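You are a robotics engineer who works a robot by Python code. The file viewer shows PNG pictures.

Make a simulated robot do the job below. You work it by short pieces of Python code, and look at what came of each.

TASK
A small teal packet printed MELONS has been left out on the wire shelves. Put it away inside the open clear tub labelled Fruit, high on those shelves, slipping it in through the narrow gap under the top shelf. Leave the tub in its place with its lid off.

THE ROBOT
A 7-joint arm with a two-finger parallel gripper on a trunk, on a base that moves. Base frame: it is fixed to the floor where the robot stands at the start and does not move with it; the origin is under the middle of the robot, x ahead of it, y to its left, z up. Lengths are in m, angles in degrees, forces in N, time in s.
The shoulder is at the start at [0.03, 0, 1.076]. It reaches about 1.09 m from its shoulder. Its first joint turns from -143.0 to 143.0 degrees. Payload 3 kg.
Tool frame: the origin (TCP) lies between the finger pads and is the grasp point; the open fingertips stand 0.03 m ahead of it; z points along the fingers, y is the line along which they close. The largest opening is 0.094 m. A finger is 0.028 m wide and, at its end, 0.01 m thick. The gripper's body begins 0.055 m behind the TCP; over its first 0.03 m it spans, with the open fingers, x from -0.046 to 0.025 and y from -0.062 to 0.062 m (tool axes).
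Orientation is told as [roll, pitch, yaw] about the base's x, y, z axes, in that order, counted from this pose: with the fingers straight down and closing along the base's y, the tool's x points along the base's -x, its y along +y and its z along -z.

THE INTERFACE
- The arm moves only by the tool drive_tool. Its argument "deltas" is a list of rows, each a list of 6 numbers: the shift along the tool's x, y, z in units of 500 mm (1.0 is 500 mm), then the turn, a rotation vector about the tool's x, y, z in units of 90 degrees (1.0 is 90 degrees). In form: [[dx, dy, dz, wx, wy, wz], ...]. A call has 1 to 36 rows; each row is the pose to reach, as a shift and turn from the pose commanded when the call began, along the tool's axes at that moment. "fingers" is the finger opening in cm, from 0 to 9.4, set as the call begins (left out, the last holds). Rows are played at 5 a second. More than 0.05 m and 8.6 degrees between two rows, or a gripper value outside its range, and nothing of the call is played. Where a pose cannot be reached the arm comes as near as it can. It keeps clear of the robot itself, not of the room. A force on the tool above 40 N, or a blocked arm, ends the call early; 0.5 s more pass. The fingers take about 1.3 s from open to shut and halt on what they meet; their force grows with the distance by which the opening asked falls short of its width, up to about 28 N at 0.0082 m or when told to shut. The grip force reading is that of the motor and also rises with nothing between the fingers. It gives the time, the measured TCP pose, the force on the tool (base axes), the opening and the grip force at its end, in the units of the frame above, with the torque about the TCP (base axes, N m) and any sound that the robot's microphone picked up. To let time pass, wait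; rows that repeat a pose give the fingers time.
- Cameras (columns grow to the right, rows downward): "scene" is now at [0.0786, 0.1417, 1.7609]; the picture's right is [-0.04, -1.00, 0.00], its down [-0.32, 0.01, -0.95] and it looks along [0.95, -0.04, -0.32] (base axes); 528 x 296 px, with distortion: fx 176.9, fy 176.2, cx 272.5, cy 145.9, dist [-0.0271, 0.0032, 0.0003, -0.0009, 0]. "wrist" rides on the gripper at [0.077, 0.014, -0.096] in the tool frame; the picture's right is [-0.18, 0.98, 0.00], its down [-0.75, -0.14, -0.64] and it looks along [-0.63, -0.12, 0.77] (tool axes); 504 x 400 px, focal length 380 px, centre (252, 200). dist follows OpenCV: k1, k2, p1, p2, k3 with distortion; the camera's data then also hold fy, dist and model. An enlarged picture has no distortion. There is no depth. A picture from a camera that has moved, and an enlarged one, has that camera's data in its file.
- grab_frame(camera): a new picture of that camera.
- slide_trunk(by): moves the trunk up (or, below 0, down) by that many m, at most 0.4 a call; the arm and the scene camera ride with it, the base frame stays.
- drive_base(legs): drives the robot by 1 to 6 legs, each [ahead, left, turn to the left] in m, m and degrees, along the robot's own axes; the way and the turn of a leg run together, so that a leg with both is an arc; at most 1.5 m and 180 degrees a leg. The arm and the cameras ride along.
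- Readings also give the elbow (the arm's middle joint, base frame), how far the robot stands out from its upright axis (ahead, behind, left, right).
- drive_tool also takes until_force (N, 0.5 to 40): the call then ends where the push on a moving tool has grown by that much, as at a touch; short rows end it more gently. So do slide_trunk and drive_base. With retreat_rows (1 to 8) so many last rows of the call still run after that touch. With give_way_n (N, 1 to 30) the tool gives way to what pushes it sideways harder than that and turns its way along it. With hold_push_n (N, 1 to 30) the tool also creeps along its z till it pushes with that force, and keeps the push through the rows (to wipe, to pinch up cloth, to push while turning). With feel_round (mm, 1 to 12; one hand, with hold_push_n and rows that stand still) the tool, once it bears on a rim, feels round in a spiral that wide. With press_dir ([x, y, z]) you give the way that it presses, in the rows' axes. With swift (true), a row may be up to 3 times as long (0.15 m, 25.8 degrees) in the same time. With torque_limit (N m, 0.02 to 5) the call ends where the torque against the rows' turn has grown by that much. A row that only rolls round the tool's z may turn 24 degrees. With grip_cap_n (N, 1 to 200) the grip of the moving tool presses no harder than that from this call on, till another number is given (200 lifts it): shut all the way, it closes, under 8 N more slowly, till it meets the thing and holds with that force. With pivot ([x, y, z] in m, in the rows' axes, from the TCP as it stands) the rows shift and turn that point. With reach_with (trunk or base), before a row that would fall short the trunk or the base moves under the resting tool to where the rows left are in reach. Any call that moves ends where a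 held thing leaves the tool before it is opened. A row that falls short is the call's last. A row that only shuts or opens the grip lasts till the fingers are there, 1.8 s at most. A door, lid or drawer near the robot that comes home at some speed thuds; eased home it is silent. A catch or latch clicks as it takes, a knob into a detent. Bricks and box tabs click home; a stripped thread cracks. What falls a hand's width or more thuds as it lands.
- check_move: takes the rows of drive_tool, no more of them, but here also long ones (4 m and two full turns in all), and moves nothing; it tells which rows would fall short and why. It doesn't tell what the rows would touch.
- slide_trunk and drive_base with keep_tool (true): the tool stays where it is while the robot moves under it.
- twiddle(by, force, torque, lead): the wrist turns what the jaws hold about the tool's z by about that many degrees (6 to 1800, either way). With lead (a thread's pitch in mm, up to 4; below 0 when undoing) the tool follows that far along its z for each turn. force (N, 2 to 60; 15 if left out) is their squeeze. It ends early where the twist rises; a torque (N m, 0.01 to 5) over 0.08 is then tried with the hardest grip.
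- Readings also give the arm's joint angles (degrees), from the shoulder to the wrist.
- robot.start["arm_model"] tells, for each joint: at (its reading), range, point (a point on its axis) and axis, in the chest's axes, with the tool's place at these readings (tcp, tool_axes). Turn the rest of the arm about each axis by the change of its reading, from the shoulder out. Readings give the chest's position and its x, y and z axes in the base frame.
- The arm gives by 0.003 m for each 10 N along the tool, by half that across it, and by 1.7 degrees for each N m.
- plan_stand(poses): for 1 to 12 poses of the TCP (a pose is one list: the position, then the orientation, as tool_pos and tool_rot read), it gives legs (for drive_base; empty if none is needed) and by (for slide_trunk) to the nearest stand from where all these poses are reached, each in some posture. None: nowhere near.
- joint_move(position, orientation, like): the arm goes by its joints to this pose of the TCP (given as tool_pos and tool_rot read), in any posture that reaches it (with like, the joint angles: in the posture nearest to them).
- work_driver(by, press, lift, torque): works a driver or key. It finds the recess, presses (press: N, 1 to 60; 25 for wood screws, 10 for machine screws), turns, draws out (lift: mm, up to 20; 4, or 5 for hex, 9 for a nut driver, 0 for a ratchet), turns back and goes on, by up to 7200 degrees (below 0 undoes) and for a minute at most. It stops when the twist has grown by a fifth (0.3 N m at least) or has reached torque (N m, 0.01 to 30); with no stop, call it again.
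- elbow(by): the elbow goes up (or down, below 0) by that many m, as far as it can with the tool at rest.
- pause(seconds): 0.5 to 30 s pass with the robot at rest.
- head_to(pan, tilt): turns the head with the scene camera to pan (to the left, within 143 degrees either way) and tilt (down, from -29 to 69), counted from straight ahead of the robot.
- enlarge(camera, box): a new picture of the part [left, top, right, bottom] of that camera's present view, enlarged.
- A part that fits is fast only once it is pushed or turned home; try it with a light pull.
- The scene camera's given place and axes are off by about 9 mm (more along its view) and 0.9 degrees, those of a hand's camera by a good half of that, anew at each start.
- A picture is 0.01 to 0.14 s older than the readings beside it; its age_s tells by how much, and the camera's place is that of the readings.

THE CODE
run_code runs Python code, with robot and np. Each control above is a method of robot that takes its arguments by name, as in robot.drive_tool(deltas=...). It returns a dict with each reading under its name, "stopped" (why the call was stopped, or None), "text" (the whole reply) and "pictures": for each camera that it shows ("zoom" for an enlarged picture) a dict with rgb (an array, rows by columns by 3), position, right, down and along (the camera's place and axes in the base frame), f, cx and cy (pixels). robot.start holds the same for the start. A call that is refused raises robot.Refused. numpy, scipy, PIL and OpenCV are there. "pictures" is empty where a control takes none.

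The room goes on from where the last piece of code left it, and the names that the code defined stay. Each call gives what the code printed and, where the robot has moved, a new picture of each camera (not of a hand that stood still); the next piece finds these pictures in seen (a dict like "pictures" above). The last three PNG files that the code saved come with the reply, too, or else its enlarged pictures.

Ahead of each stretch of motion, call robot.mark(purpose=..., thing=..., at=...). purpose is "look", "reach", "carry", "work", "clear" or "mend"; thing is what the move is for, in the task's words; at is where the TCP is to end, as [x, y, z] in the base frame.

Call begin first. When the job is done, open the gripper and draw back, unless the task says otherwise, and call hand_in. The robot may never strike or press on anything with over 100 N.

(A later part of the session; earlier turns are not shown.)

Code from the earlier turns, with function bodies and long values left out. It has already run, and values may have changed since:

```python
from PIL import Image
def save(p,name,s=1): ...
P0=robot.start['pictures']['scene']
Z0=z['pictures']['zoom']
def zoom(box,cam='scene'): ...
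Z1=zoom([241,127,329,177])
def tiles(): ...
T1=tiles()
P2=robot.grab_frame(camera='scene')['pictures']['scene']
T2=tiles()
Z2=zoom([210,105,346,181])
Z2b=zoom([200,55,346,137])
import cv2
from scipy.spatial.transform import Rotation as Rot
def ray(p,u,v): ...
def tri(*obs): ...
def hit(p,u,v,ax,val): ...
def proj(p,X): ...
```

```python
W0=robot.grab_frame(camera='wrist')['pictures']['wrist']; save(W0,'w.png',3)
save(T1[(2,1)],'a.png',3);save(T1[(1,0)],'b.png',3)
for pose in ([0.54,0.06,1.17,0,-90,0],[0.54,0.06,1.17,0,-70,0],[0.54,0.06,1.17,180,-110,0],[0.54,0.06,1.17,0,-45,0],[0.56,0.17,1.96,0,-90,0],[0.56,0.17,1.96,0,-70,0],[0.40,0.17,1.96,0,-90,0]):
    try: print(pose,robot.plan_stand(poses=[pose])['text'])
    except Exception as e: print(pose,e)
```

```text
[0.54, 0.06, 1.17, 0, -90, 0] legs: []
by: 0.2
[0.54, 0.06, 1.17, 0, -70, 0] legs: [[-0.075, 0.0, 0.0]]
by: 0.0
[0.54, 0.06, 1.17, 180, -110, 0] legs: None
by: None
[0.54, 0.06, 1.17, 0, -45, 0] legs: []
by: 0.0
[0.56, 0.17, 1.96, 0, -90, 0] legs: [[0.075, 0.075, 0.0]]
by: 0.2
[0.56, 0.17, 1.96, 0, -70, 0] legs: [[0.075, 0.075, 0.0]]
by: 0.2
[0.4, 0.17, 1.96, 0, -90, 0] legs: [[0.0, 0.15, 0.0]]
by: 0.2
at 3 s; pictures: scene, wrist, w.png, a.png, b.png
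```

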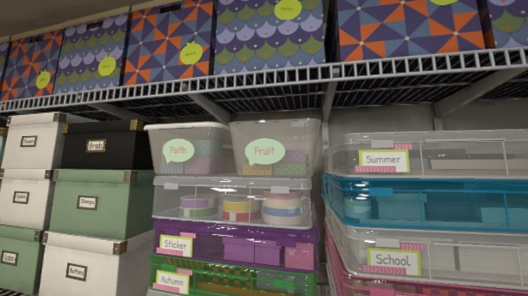

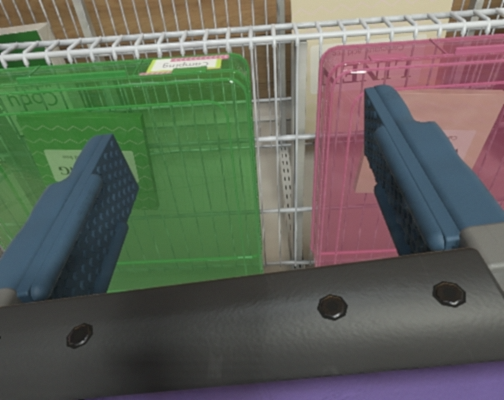

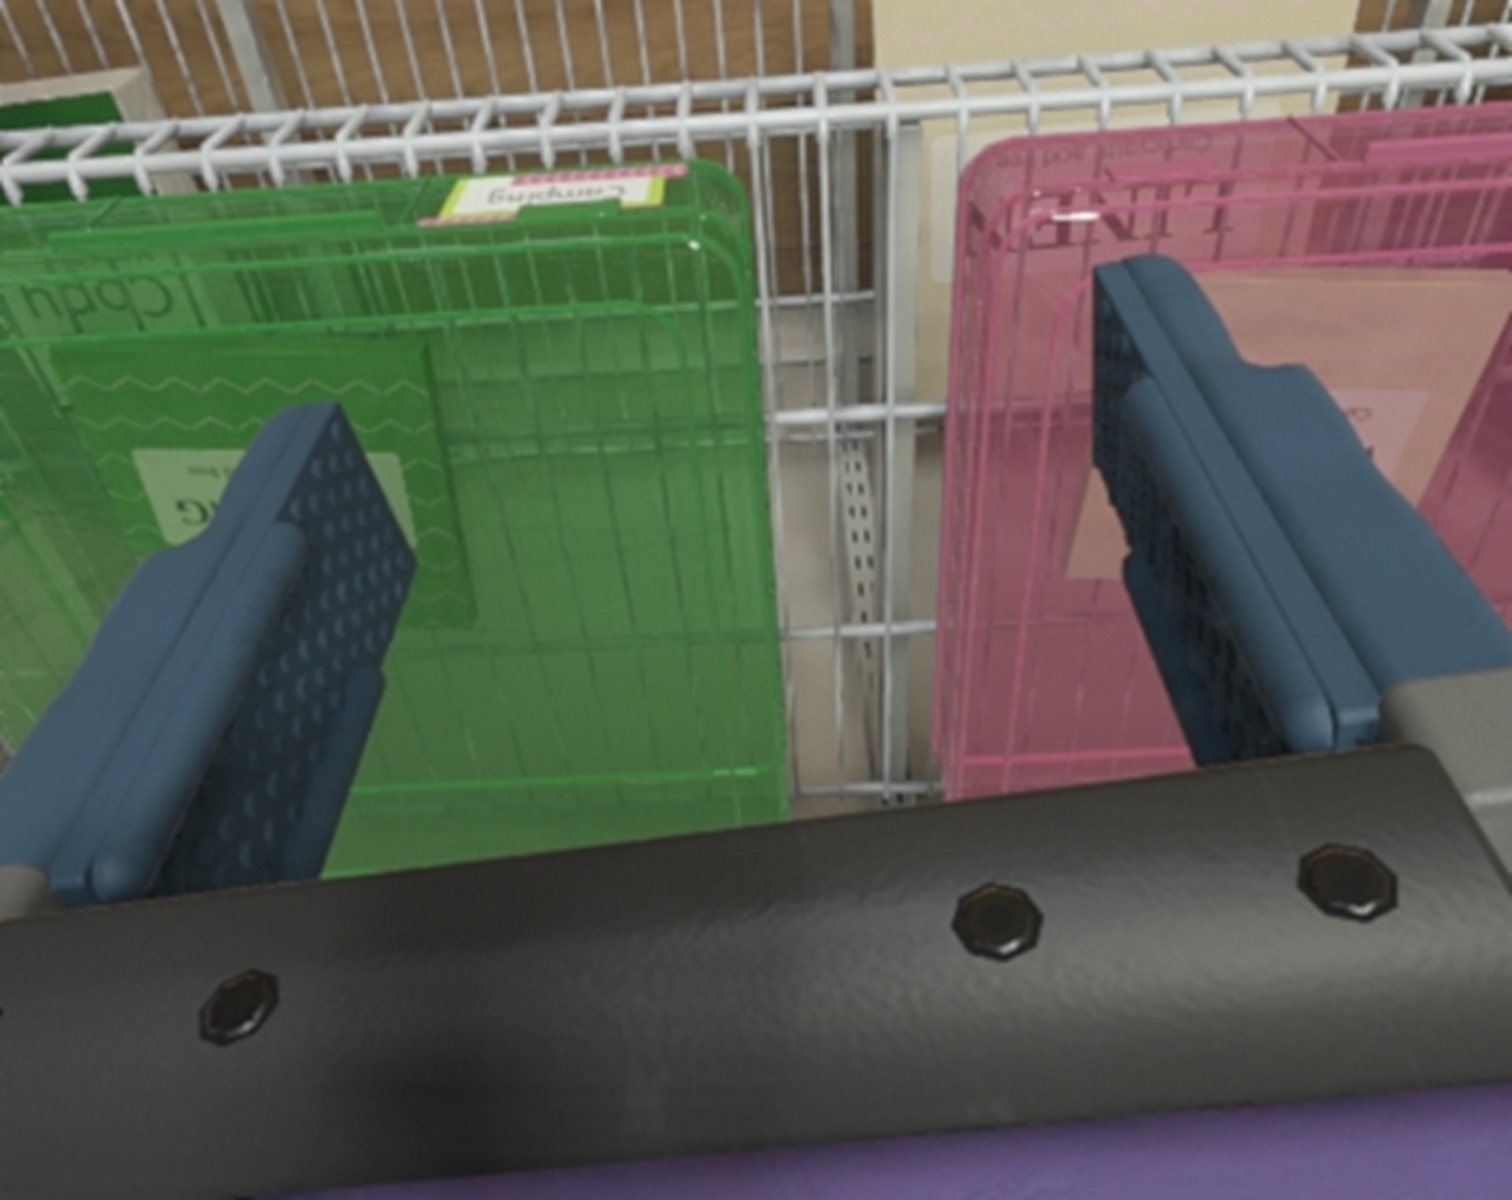

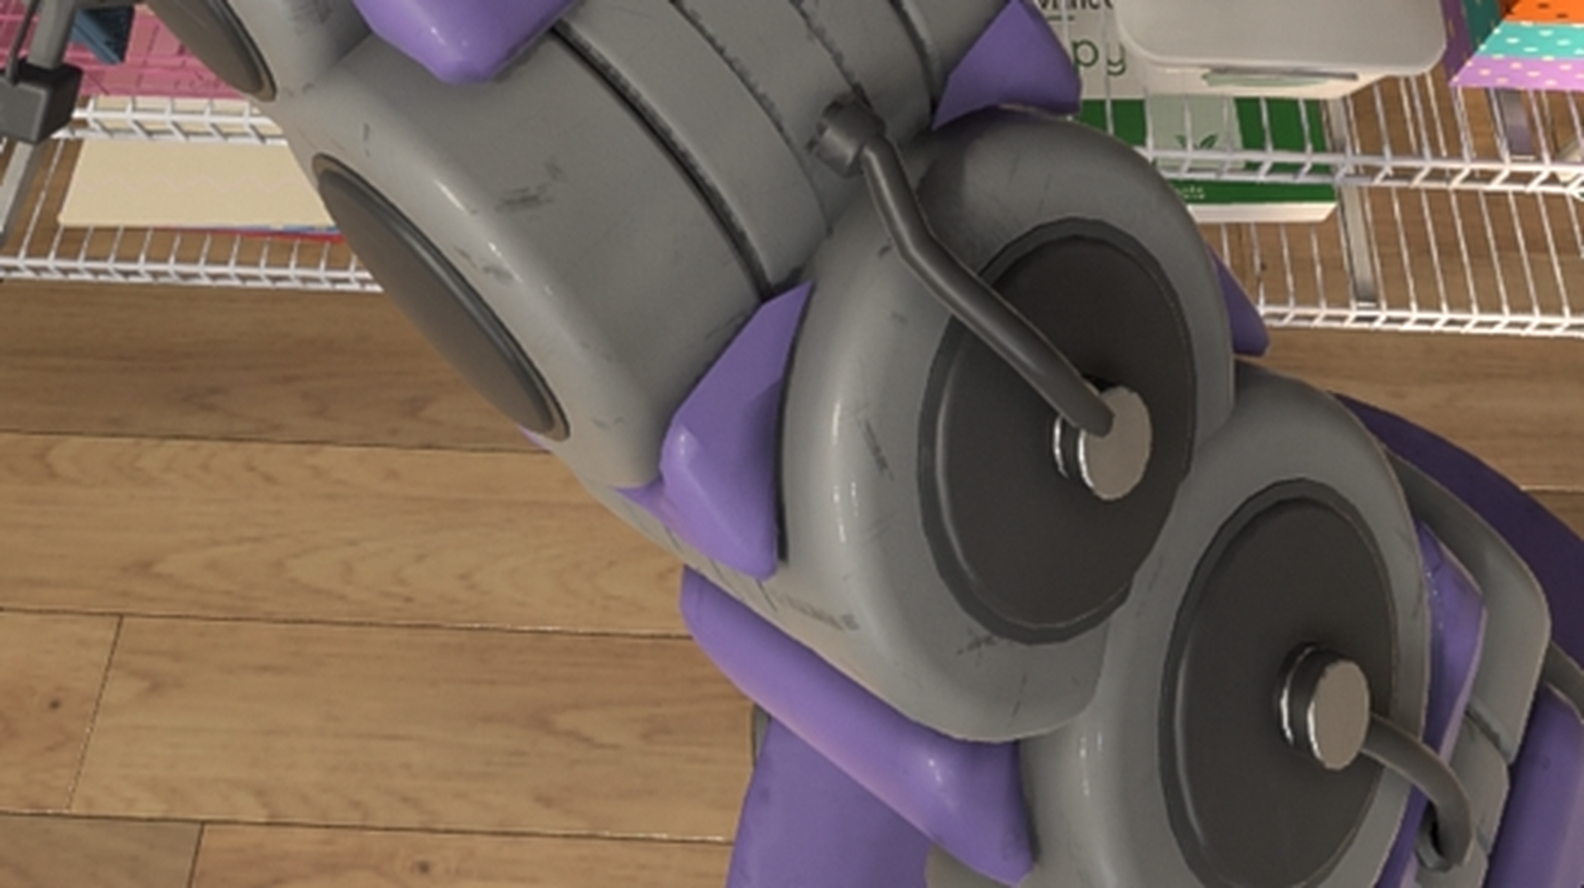

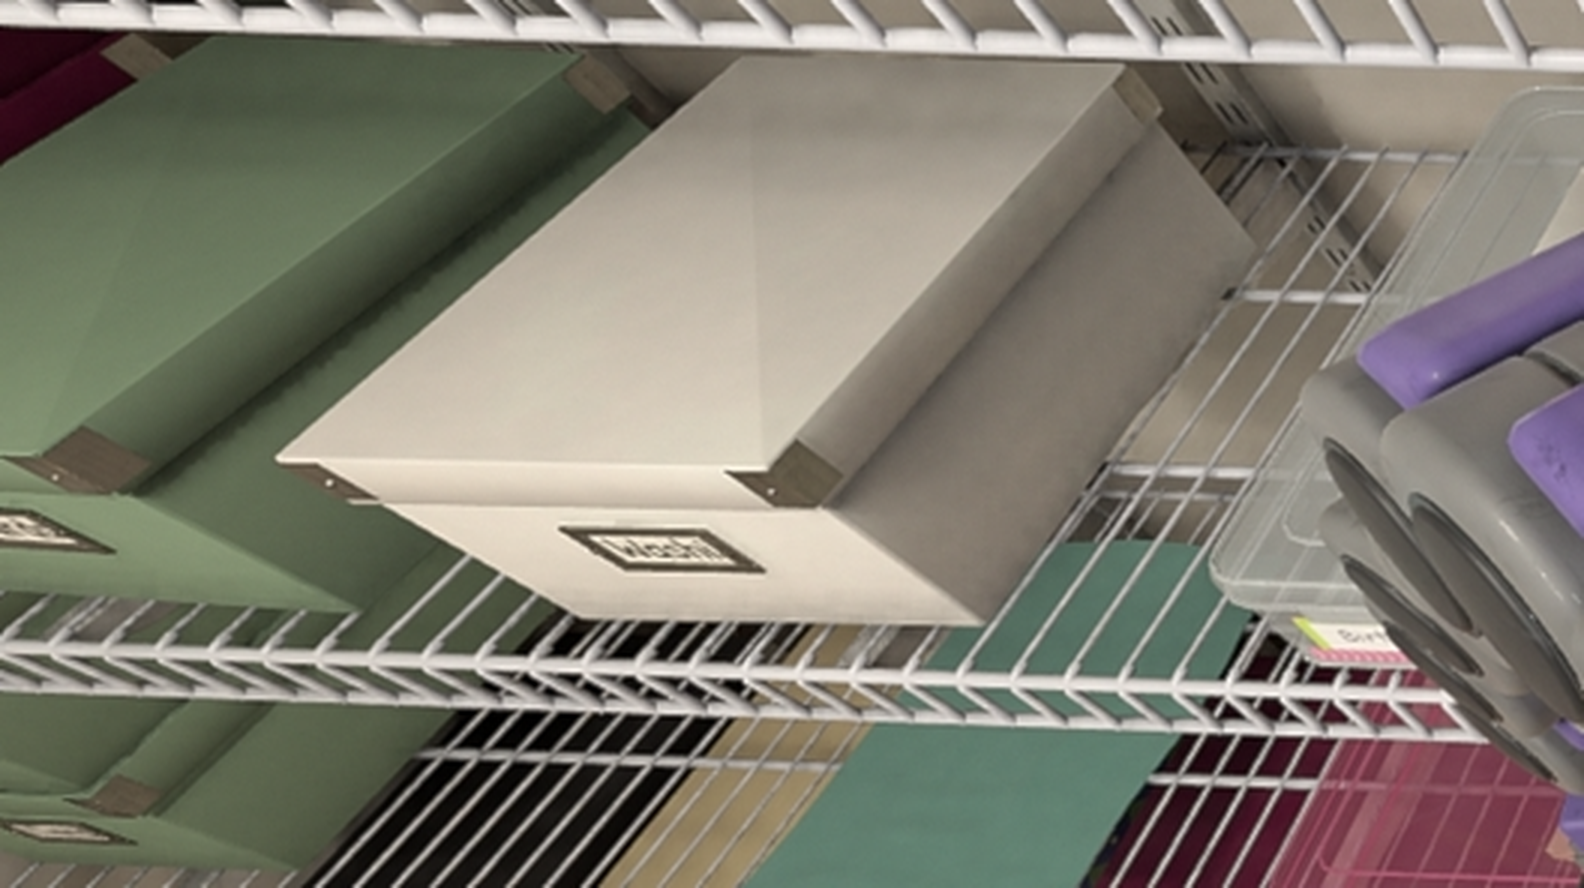

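```python
robot.mark(purpose='look',thing='floor behind the robot',at=[0.3783,0.4007,0.9977])
r=robot.head_to(pan=140,tilt=50)
P3=robot.grab_frame(camera='scene')['pictures']['scene']
im=cv2.resize(np.ascontiguousarray(P3['rgb']).astype('uint8'),None,fx=3,fy=3,interpolation=cv2.INTER_CUBIC)
for x in (-0.3,-0.6,-0.9):
    for y in (-0.3,0,0.3,0.6):
        u,v=proj(P3,[x,y,0])*3; cv2.circle(im,(int(u),int(v)),5,(255,0,0),-1); cv2.putText(im,f'{x},{y}',(int(u)+5,int(v)),0,0.5,(255,255,0),1)
Image.fromarray(im).save('s.png')
```

```text
at 6 s; pictures: scene, wrist, s.png
```

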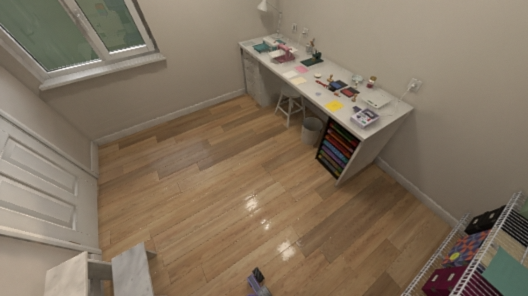

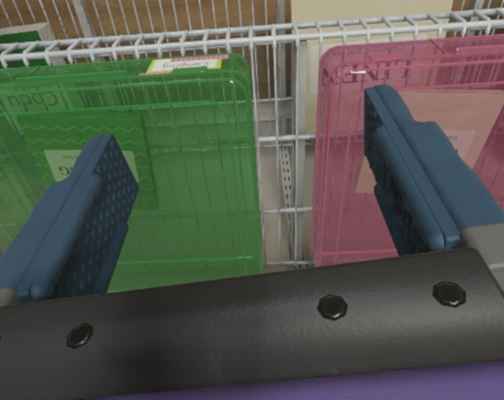

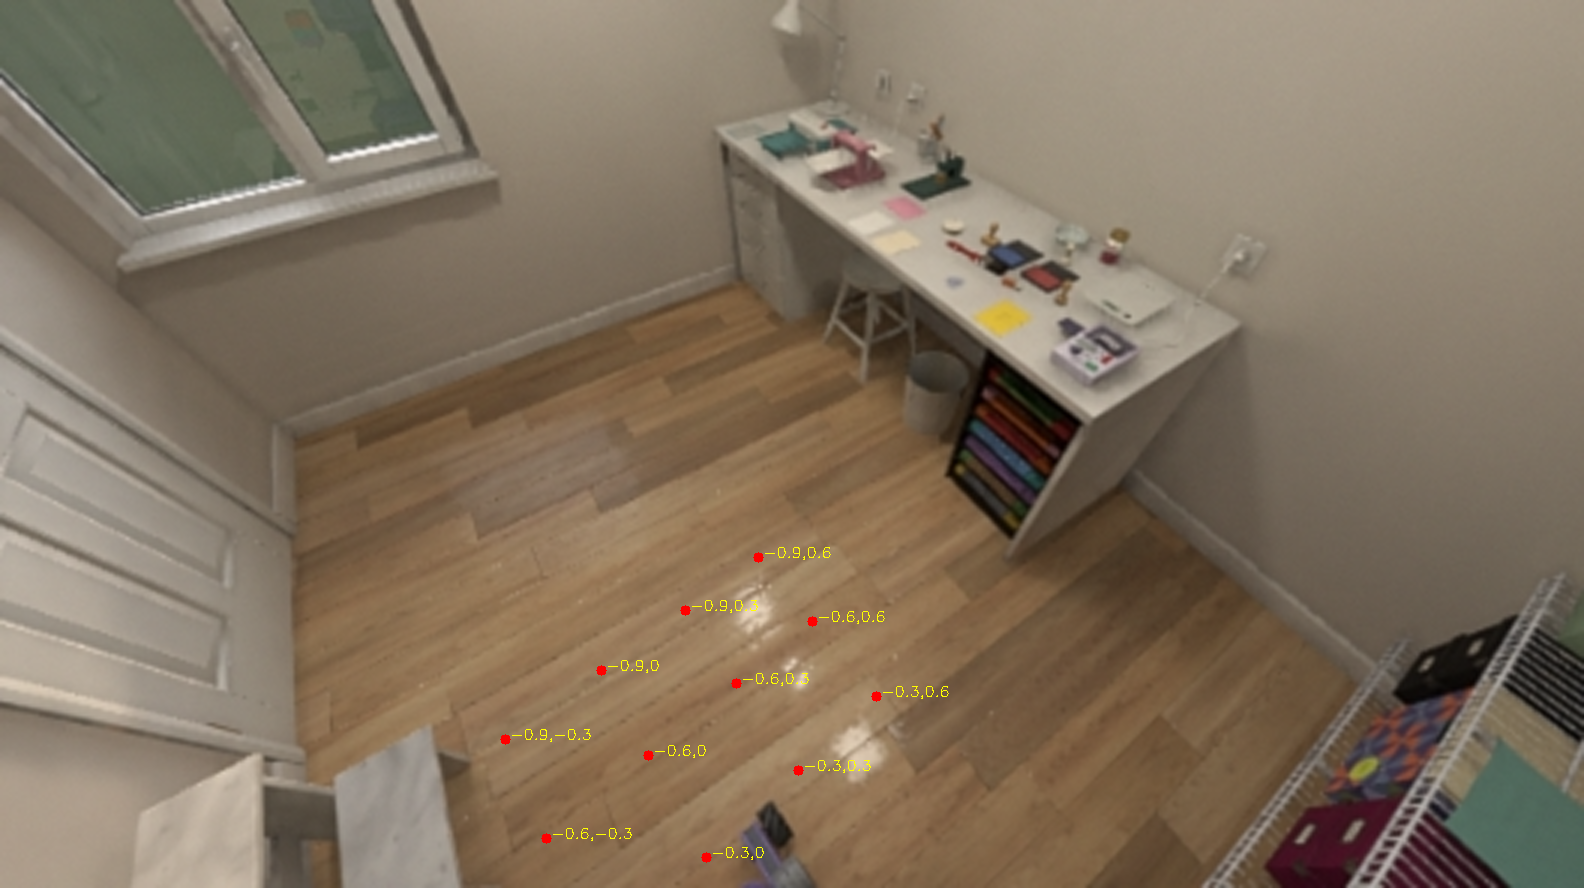

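```python
robot.mark(purpose='reach',thing='MELONS packet',at=[0.128,0.52,0.998])
r=robot.head_to(pan=-8,tilt=10)
r=robot.drive_base(legs=[[-0.25,0.12,0]]); print(r['text'])
P4=robot.grab_frame(camera='scene')['pictures']['scene']; save(P4,'s.png',3)
print({a:b for a,b in P4.items() if a!='rgb'})
T4=tiles()
```

```text
time: 10.8
tool_pos: [0.1218, 0.5213, 0.9976]
tool_rot: [-0.1, 0.1, 0.3]
ft_force: [0.3, -0.3, -0.2]
wrist_torque: [0.01, -0.01, -0.01]
opening: 0.094
gripper_force: 0.1
joint angles: [-53.0, 15.3, 4.8, 23.1, -9.9, 13.9, 53.5]
elbow: [0.0421, 0.4102, 1.4231]
trunk travel left (down, up): [-0.168, 0.222]
robot x, y, heading: [-0.255, 0.119, 0.1]
stands out: [0.444, 0.287, 0.467, 0.252]
chest position: [-0.2518, 0.1228, 1.1603]
chest axes: [[1.0, 0.006, -0.0018], [-0.006, 1.0, -0.0032], [0.0018, 0.0032, 1.0]]
head pan, tilt: [-7.9, 10.0]
{'position': array([-0.1767,  0.2504,  1.7766]), 'right': array([-0.1322, -0.9912,  0.0034]), 'down': array([-0.1733,  0.0197, -0.9847]), 'along': array([ 0.9759, -0.1308, -0.1744]), 'f': 176.9, 'cx': 272.5, 'cy': 145.9, 'fy': 176.2, 'dist': array([-0.0271,  0.0032,  0.0003, -0.0009,  0.    ]), 'model': 'radial', 'age_s': 0.064}
at 11 s; pictures: scene, wrist, s.png
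```

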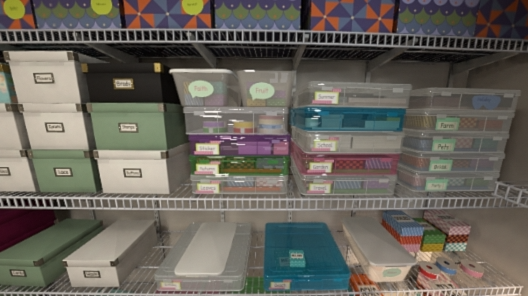

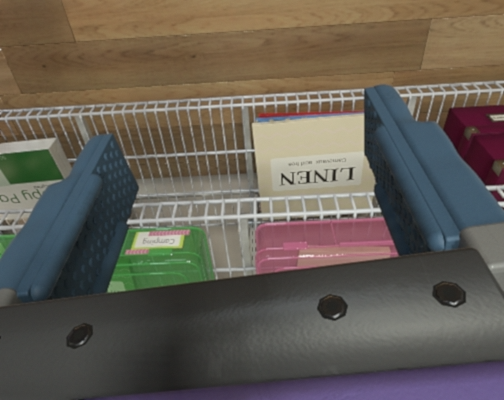

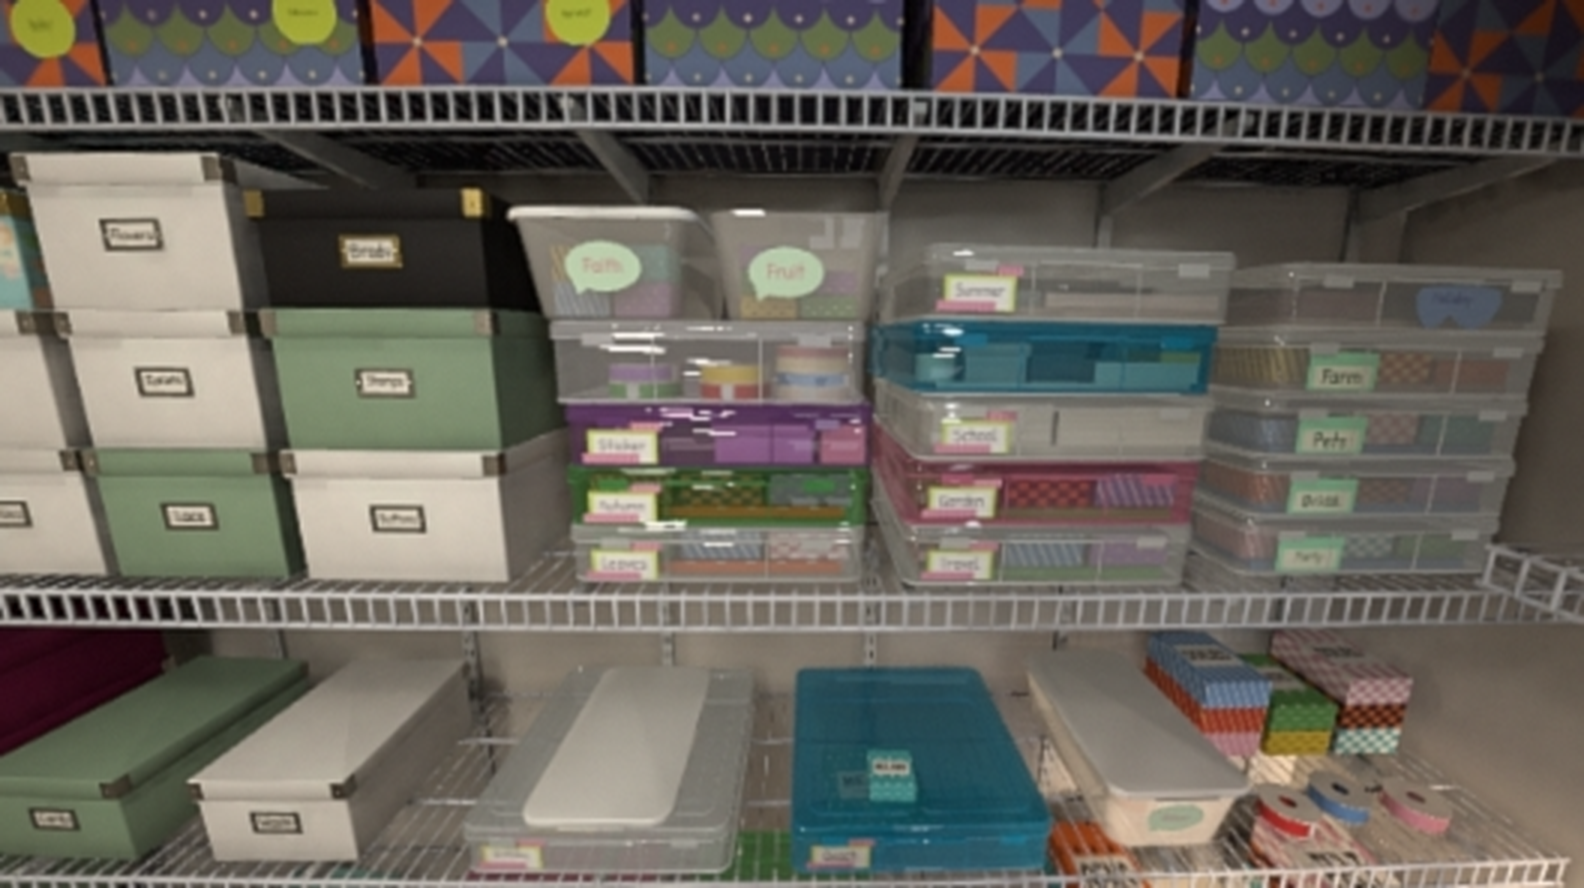

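```python
W4=robot.grab_frame(camera='wrist')['pictures']['wrist']
Z4=zoom([253,243,341,293]); save(Z4,'a.png',3)
Z4t=zoom([222,62,310,112]); save(Z4t,'b.png',3)
Z4l=zoom([226,22,314,72]); save(Z4l,'c.png',3)
```

```text
at 11 s; pictures: a.png, b.png, c.png
```

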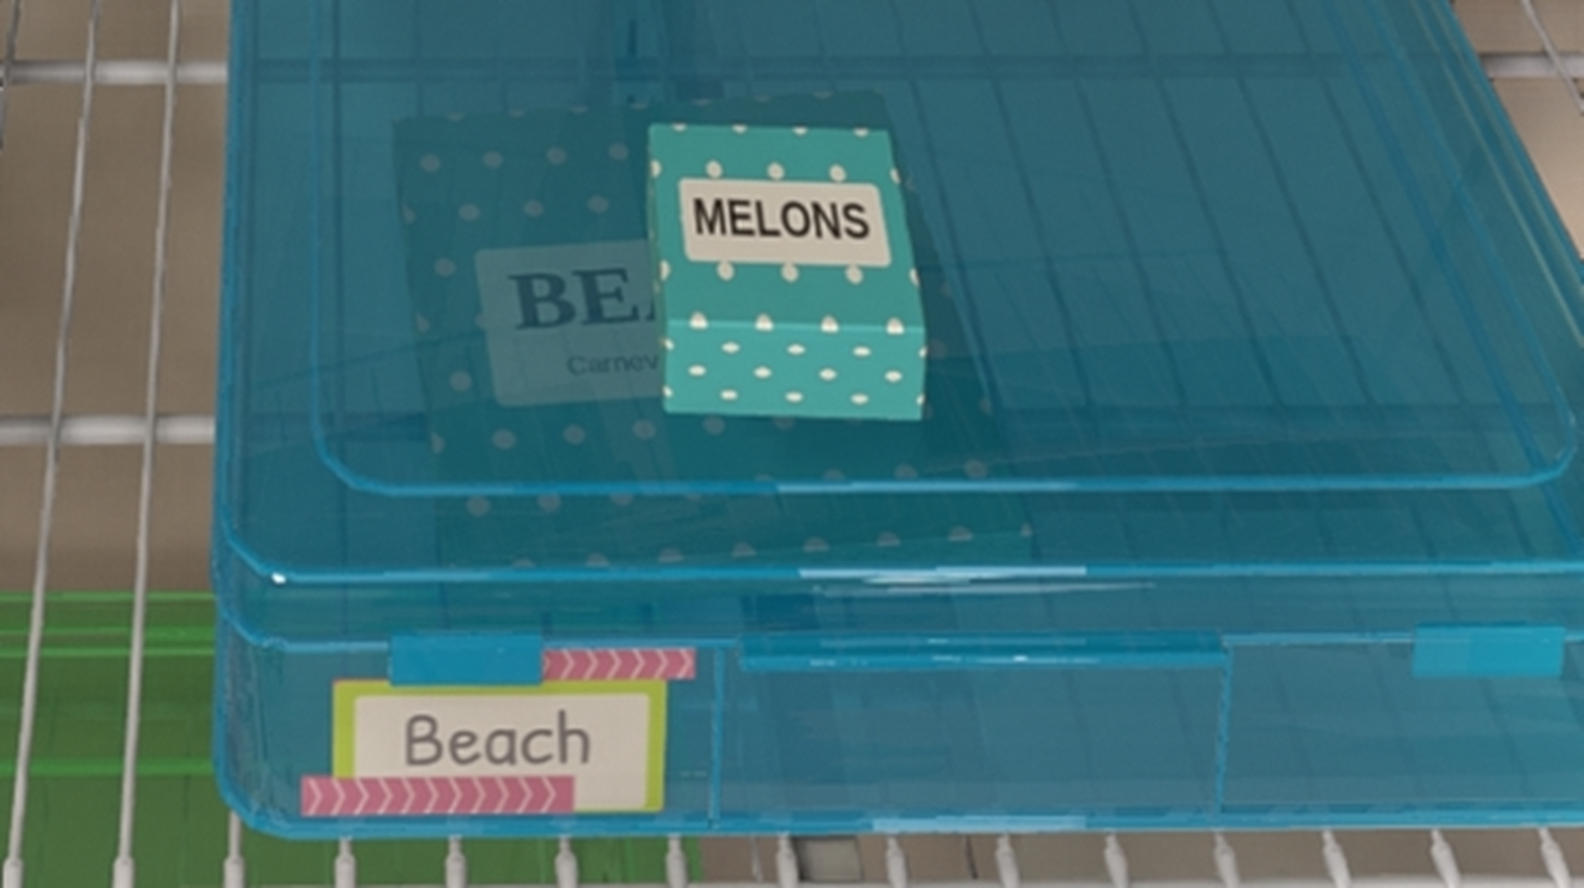

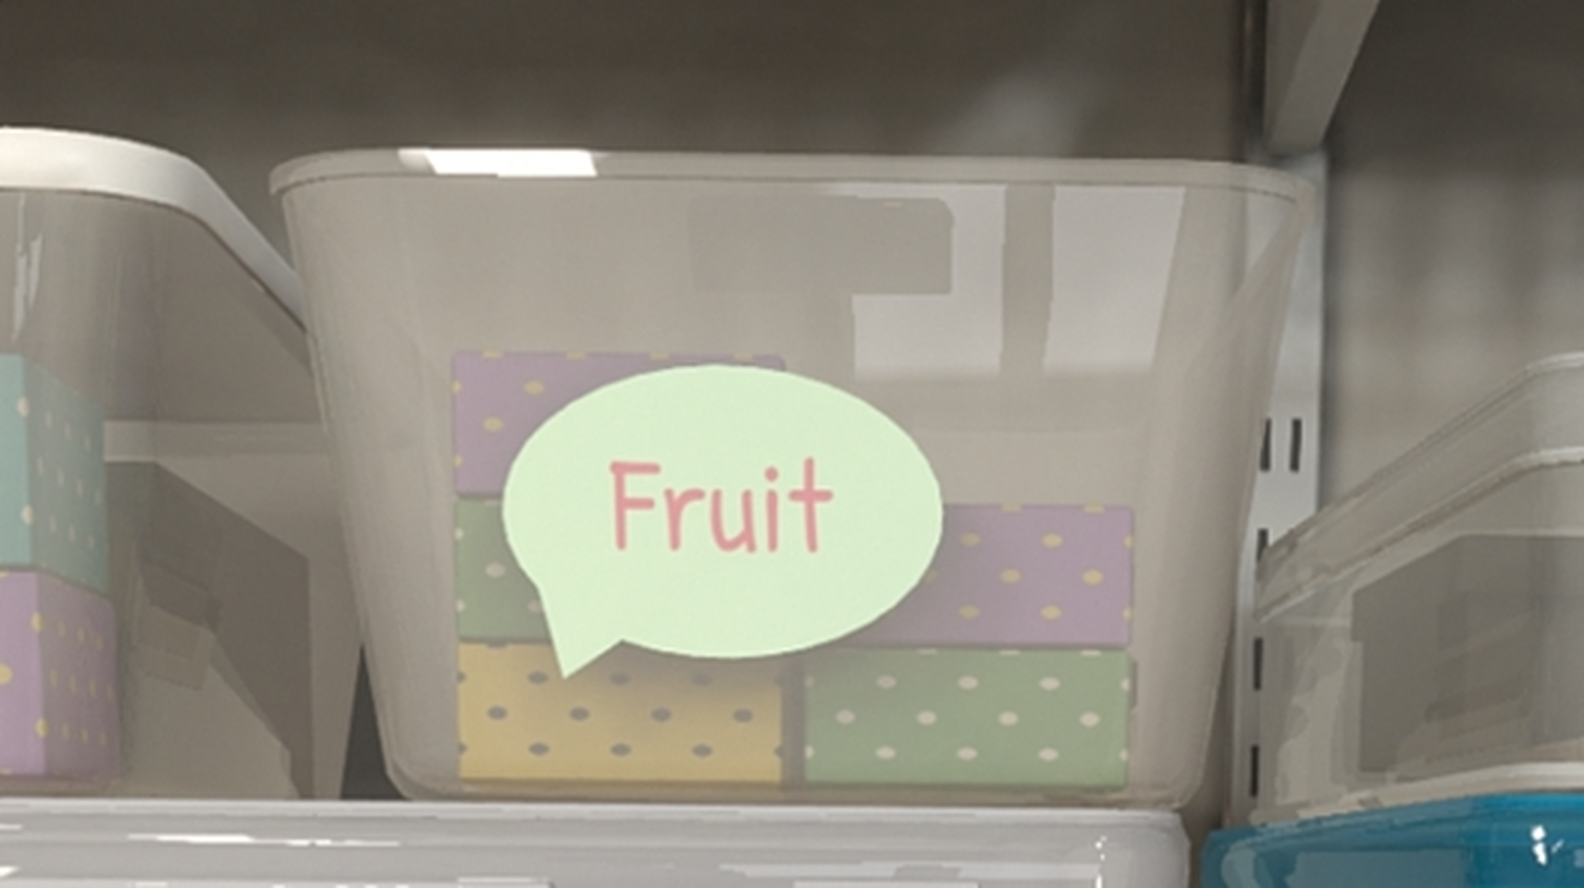

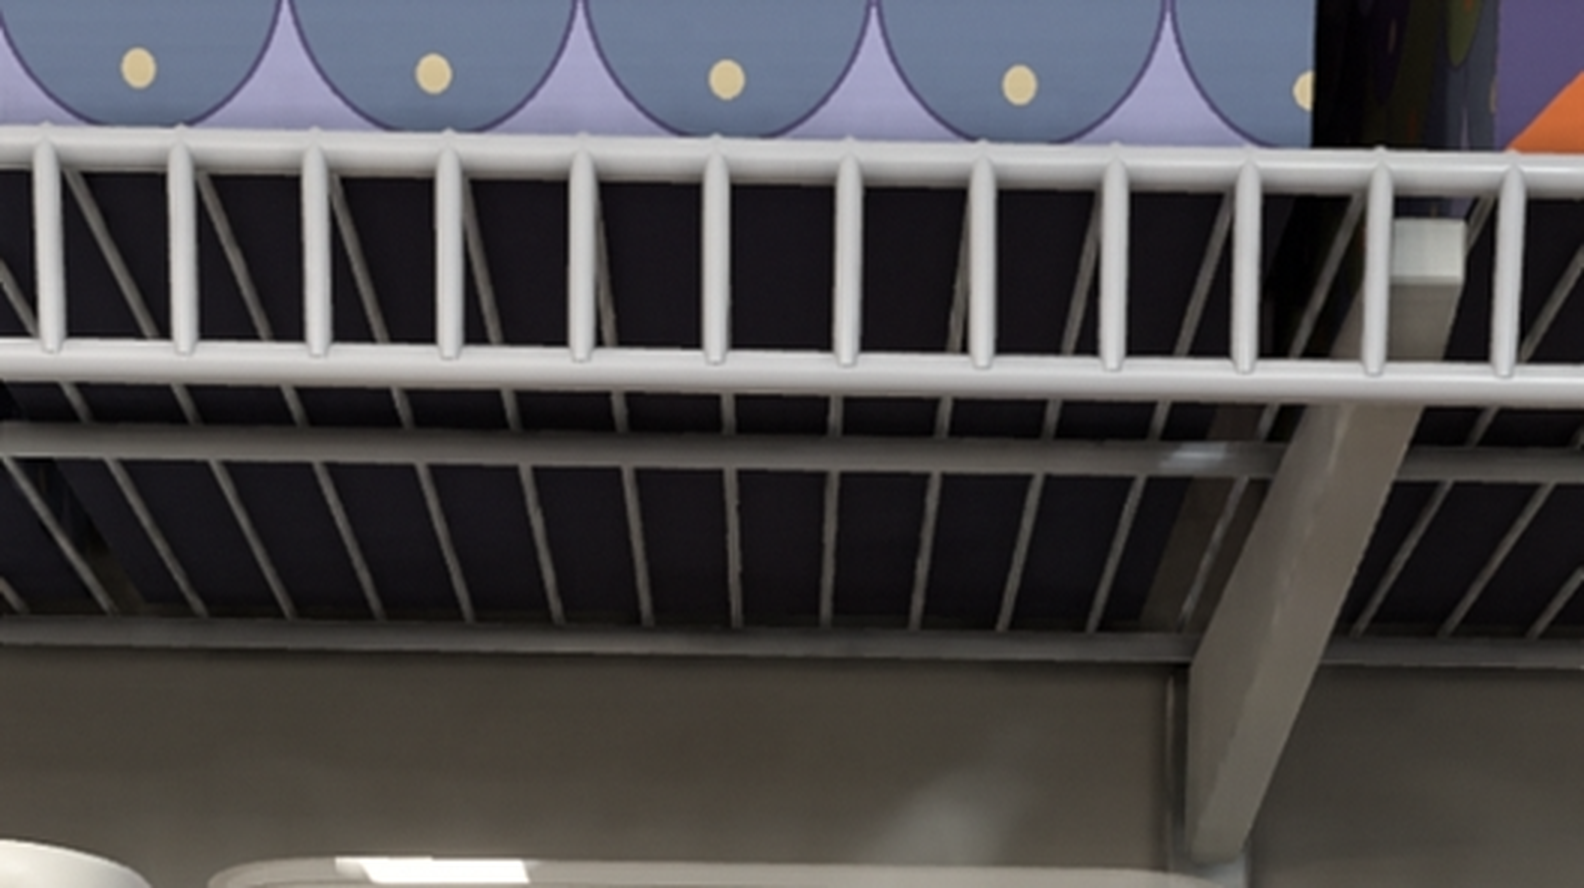

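```python
from scipy.optimize import least_squares
def o(p,u,v,s): return (p,u/s,v/s)
M={
'pkFL':[o(Z0,430,277,2),o(Z1,434,184,2),o(Z4,650,124,3)],
'pkFR':[o(Z0,644,302,2),o(Z1,622,196,2),o(Z4,887,130,3)],
'pkNL':[o(Z0,418,505,2),o(Z1,423,333,2),o(Z4,666,323,3)],
'pkNR':[o(Z0,656,535,2),o(Z1,623,347,2),o(Z4,926,330,3)],
'pkBL':[o(Z0,414,571,2),o(Z1,420,380,2),o(Z4,665,411,3)],
'pkBR':[o(Z1,618,394,2),o(Z4,921,420,3)],
'tail':[o(P0,645,148,3),o(Z2,470,714,3),o(Z4t,565,678,3)],
'idot':[o(Z2,688,499,3),o(Z4t,773,474,3)],
'purpR':[o(Z2,1103,520,3),o(Z4t,1133,507,3)],
'purpL':[o(Z2,396,390,3),o(Z4t,453,351,3)],
'greenBR':[o(Z2,1107,825,3),o(Z4t,1127,788,3)],
'yelBL':[o(Z2,385,815,3),o(Z4t,460,778,3)],
'slot':[o(Z2,1357,445,3),o(Z4t,1296,445,3)],
'lipA':[o(Z2b,1418,262,3),o(Z4l,1374,373,3)],
'lipB':[o(Z2b,814,318,3),o(Z4l,715,361,3)],
'lipC':[o(Z2b,279,365,3),o(Z4l,52,350,3)],
'dot':[o(Z2b,1082,91,3),o(Z4l,1019,85,3)],
'latch':[o(T1[(1,1)],1379,688,3),o(Z4,1561,675,3)],
}
for k,v in M.items(): print(k,tri(*v))
sift=cv2.SIFT_create(contrastThreshold=0.02)
def feats(ps):
    K=[];D=[]
    for p in ps:
        g=cv2.cvtColor(np.ascontiguousarray(p['rgb']).astype('uint8'),cv2.COLOR_RGB2GRAY)
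        k,d=sift.detectAndCompute(g,None)
        if d is None: continue
        K+=[(p,q.pt[0]+0.25,q.pt[1]+0.25) for q in k];D.append(d)
    return K,np.vstack(D)
def match(A,B,tol=0.006):
    m=cv2.BFMatcher().knnMatch(A[1],B[1],k=2);out=[]
    for a,b in m:
        if a.distance<0.65*b.distance:
            ob=[A[0][a.queryIdx],B[0][a.trainIdx]];X,e=tri(*ob)
            if max(e)<tol and 0.3<X[0]<1.0: out.append(ob)
    return out
F1=feats(T1.values());F2=feats(T2.values());F4=feats(T4.values())
m14=match(F1,F4);m24=match(F2,F4);m12=match(F1,F2);print(len(m14),len(m24),len(m12))
```

```text
pkFL (array([0.5134, 0.0778, 1.1675]), [0.0047, 0.0066, 0.0024])
pkFR (array([0.5038, 0.0148, 1.1668]), [0.0045, 0.0061, 0.0025])
pkNL (array([0.4542, 0.0874, 1.163 ]), [0.0048, 0.0065, 0.0022])
pkNR (array([0.4444, 0.0236, 1.1622]), [0.0043, 0.0059, 0.0021])
pkBL (array([0.4519, 0.0881, 1.14  ]), [0.0048, 0.0066, 0.0021])
pkBR (array([0.4731, 0.0145, 1.1044]), [0.0002, 0.0002])
tail (array([0.4336, 0.2323, 1.8222]), [0.0033, 0.0057, 0.0035])
idot (array([0.4431, 0.1937, 1.8603]), [0.0041, 0.0041])
purpR (array([0.4776, 0.1152, 1.8601]), [0.0043, 0.0043])
purpL (array([0.4681, 0.2549, 1.8858]), [0.0039, 0.0039])
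greenBR (array([0.4357, 0.1219, 1.8016]), [0.0048, 0.0048])
yelBL (array([0.4577, 0.2537, 1.8026]), [0.0047, 0.0047])
slot (array([ 0.9026, -0.0283,  1.9388]), [0.0041, 0.0041])
lipA (array([0.5114, 0.0405, 2.0438]), [0.0018, 0.0018])
lipB (array([0.5117, 0.185 , 2.0372]), [0.0009, 0.0009])
lipC (array([0.5089, 0.3203, 2.0299]), [0.002, 0.002])
dot (array([0.5197, 0.1184, 2.0984]), [0.0007, 0.0007])
latch (array([ 0.4049, -0.1293,  1.0802]), [0.0013, 0.0013])
32 90 4
at 11 s; pictures: none, as the robot has not moved
```

```python
def stand_of(p):
    return p.get('stand', 0 if p['position'][0]>-0.05 else 1)
def corr(p,x):
    R=np.array([p['right'],p['down'],p['along']]).T
    pos=np.array(p['position'])+R@x[3:6]; R=R@Rot.from_rotvec(x[0:3]).as_matrix()
    if stand_of(p)==0:   # frame of the present stand is the reference
        Rz=Rot.from_rotvec([0,0,x[8]]).as_matrix(); pos=Rz@pos+[x[6],x[7],0]; R=Rz@R
    return pos,R
def nrm(p,u,v):
    o_,d=ray(p,u,v);R=np.array([p['right'],p['down'],p['along']]).T;c=np.linalg.solve(R,d);return c[:2]/c[2]
def ctri(ob,x,ns=None):
    A=np.zeros((3,3));b=np.zeros(3);L=[]
    for i,(p,u,v) in enumerate(ob):
        n=(ns[i] if ns is not None else nrm(p,u,v))*(1+x[9]);pos,R=corr(p,x);d=R@np.r_[n,1];d/=np.linalg.norm(d)
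        Mx=np.eye(3)-np.outer(d,d);A+=Mx;b+=Mx@pos;L.append((pos,R,n,p['f']))
    X=np.linalg.solve(A,b);res=[]
    for pos,R,n,f in L:
        c=R.T@(X-pos);res+=list((c[:2]/c[2]-n)*f)
    return X,np.array(res)
OB=list(M.values())+m14+m24+m12
NS=[[nrm(*q) for q in ob] for ob in OB]
sig=np.array([0.01,0.01,0.01,0.006,0.006,0.012,0.006,0.006,0.008,0.005])
def fun(x):
    return np.r_[np.concatenate([ctri(ob,x,ns)[1] for ob,ns in zip(OB,NS)])/0.5,x/sig]
s=least_squares(fun,np.zeros(10),loss='soft_l1',x_scale=sig)
s=least_squares(fun,s.x,loss='cauchy',f_scale=2,x_scale=sig);xs=s.x
print(xs.round(4),np.sqrt(np.diag(np.linalg.inv(s.jac.T@s.jac))).round(4),np.median(abs(s.fun)))
for k,v in M.items():
    X,e=ctri(v,xs);print(k,X.round(4),e.round(1))
```

```text
[-0.0115  0.0062 -0.0044  0.0011  0.0077  0.0174  0.0003  0.003  -0.0046
  0.0002] [0.0005 0.0008 0.0003 0.0052 0.0011 0.0027 0.0055 0.0026 0.0017 0.0016] 0.18618689721050913
pkFL [0.5115 0.0722 1.1551] [-0.5 -0.2  0.4  0.3  0.1  0. ]
pkFR [0.5019 0.0099 1.1545] [-0.6  0.1  0.2 -0.2  0.4  0.3]
pkNL [0.4522 0.0822 1.1524] [-0.1 -0.1  0.4  0.3 -0.1 -0.1]
pkNR [0.4423 0.0193 1.1518] [ 0.1  0.8  0.3 -0.5 -0.2  0.2]
pkBL [0.4495 0.0828 1.1299] [ 0.1  0.   0.6  0.5 -0.5 -0.2]
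pkBR [0.441  0.0192 1.1271] [-0.6 -0.2  0.7  0.4]
tail [0.4466 0.2284 1.807 ] [-0.2  0.2  0.5 -0.1  0.2 -0.5]
idot [0.4371 0.1898 1.8437] [ 0. -0.  0.  0.]
purpR [0.4539 0.1177 1.8416] [ 0.   0.1  0.  -0.1]
purpL [0.468  0.2485 1.8684] [ 0.  -0.5  0.   0.5]
greenBR [0.4548 0.1177 1.7883] [ 0.3  0.4 -0.2 -0.3]
yelBL [0.4685 0.2485 1.7886] [-0.  -0.2  0.1  0.2]
slot [ 0.8332 -0.0142  1.9085] [ 0.   0.1  0.  -0.2]
lipA [0.4726 0.0536 2.004 ] [ 0.1 -0.  -0.  -0. ]
lipB [0.4944 0.182  2.0064] [ 0.1 -0.  -0.  -0. ]
lipC [0.5113 0.312  2.0068] [ 0.   0.   0.  -0.1]
dot [0.4994 0.1207 2.0622] [-0.   0.   0.1 -0.1]
latch [ 0.3783 -0.1162  1.103 ] [-0.3 -0.   0.7  0.2]
at 11 s; pictures: none, as the robot has not moved
```

```python
robot.mark(purpose='reach',thing='MELONS packet',at=[0.122,0.521,1.198])
r=robot.slide_trunk(by=0.2); print(r['text'])
P5=robot.grab_frame(camera='scene')['pictures']['scene']
print({a:b for a,b in P5.items() if a!='rgb'})
T5=tiles()
def zat(P,X,w=88,cam='scene'):
    u,v=proj(P,X);H,W=P['rgb'].shape[:2];h=int(round(w*H/W));l=int(np.clip(u-w/2,0,W-w));t=int(np.clip(v-h/2,0,H-h));return zoom([l,t,l+w,t+h],cam)
Z5t=zat(P5,[0.45,0.18,1.855]); save(Z5t,'a.png',3)
Z5l=zat(P5,[0.49,0.18,2.0]); save(Z5l,'b.png',3)
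```

```text
time: 13.7
tool_pos: [0.1226, 0.5209, 1.1971]
tool_rot: [-0.1, 0.1, 0.3]
ft_force: [0.6, -0.6, 1.0]
wrist_torque: [-0.01, 0.01, -0.01]
opening: 0.094
gripper_force: 0.1
joint angles: [-53.0, 15.2, 4.7, 23.1, -9.8, 14.0, 53.5]
elbow: [0.0419, 0.4068, 1.6178]
trunk travel left (down, up): [-0.368, 0.022]
robot x, y, heading: [-0.2549, 0.1189, 0.1]
stands out: [0.444, 0.287, 0.467, 0.252]
chest position: [-0.2514, 0.1226, 1.3591]
chest axes: [[1.0, 0.006, -0.0018], [-0.006, 1.0, -0.0032], [0.0018, 0.0032, 1.0]]
head pan, tilt: [-7.9, 10.0]
{'position': array([-0.1762,  0.251 ,  1.975 ]), 'right': array([-0.1323, -0.9912,  0.0034]), 'down': array([-0.1733,  0.0197, -0.9847]), 'along': array([ 0.9759, -0.1309, -0.1744]), 'f': 176.9, 'cx': 272.5, 'cy': 145.9, 'fy': 176.2, 'dist': array([-0.0271,  0.0032,  0.0003, -0.0009,  0.    ]), 'model': 'radial', 'age_s': 0.09}
at 14 s; pictures: scene, wrist, a.png, b.png
```

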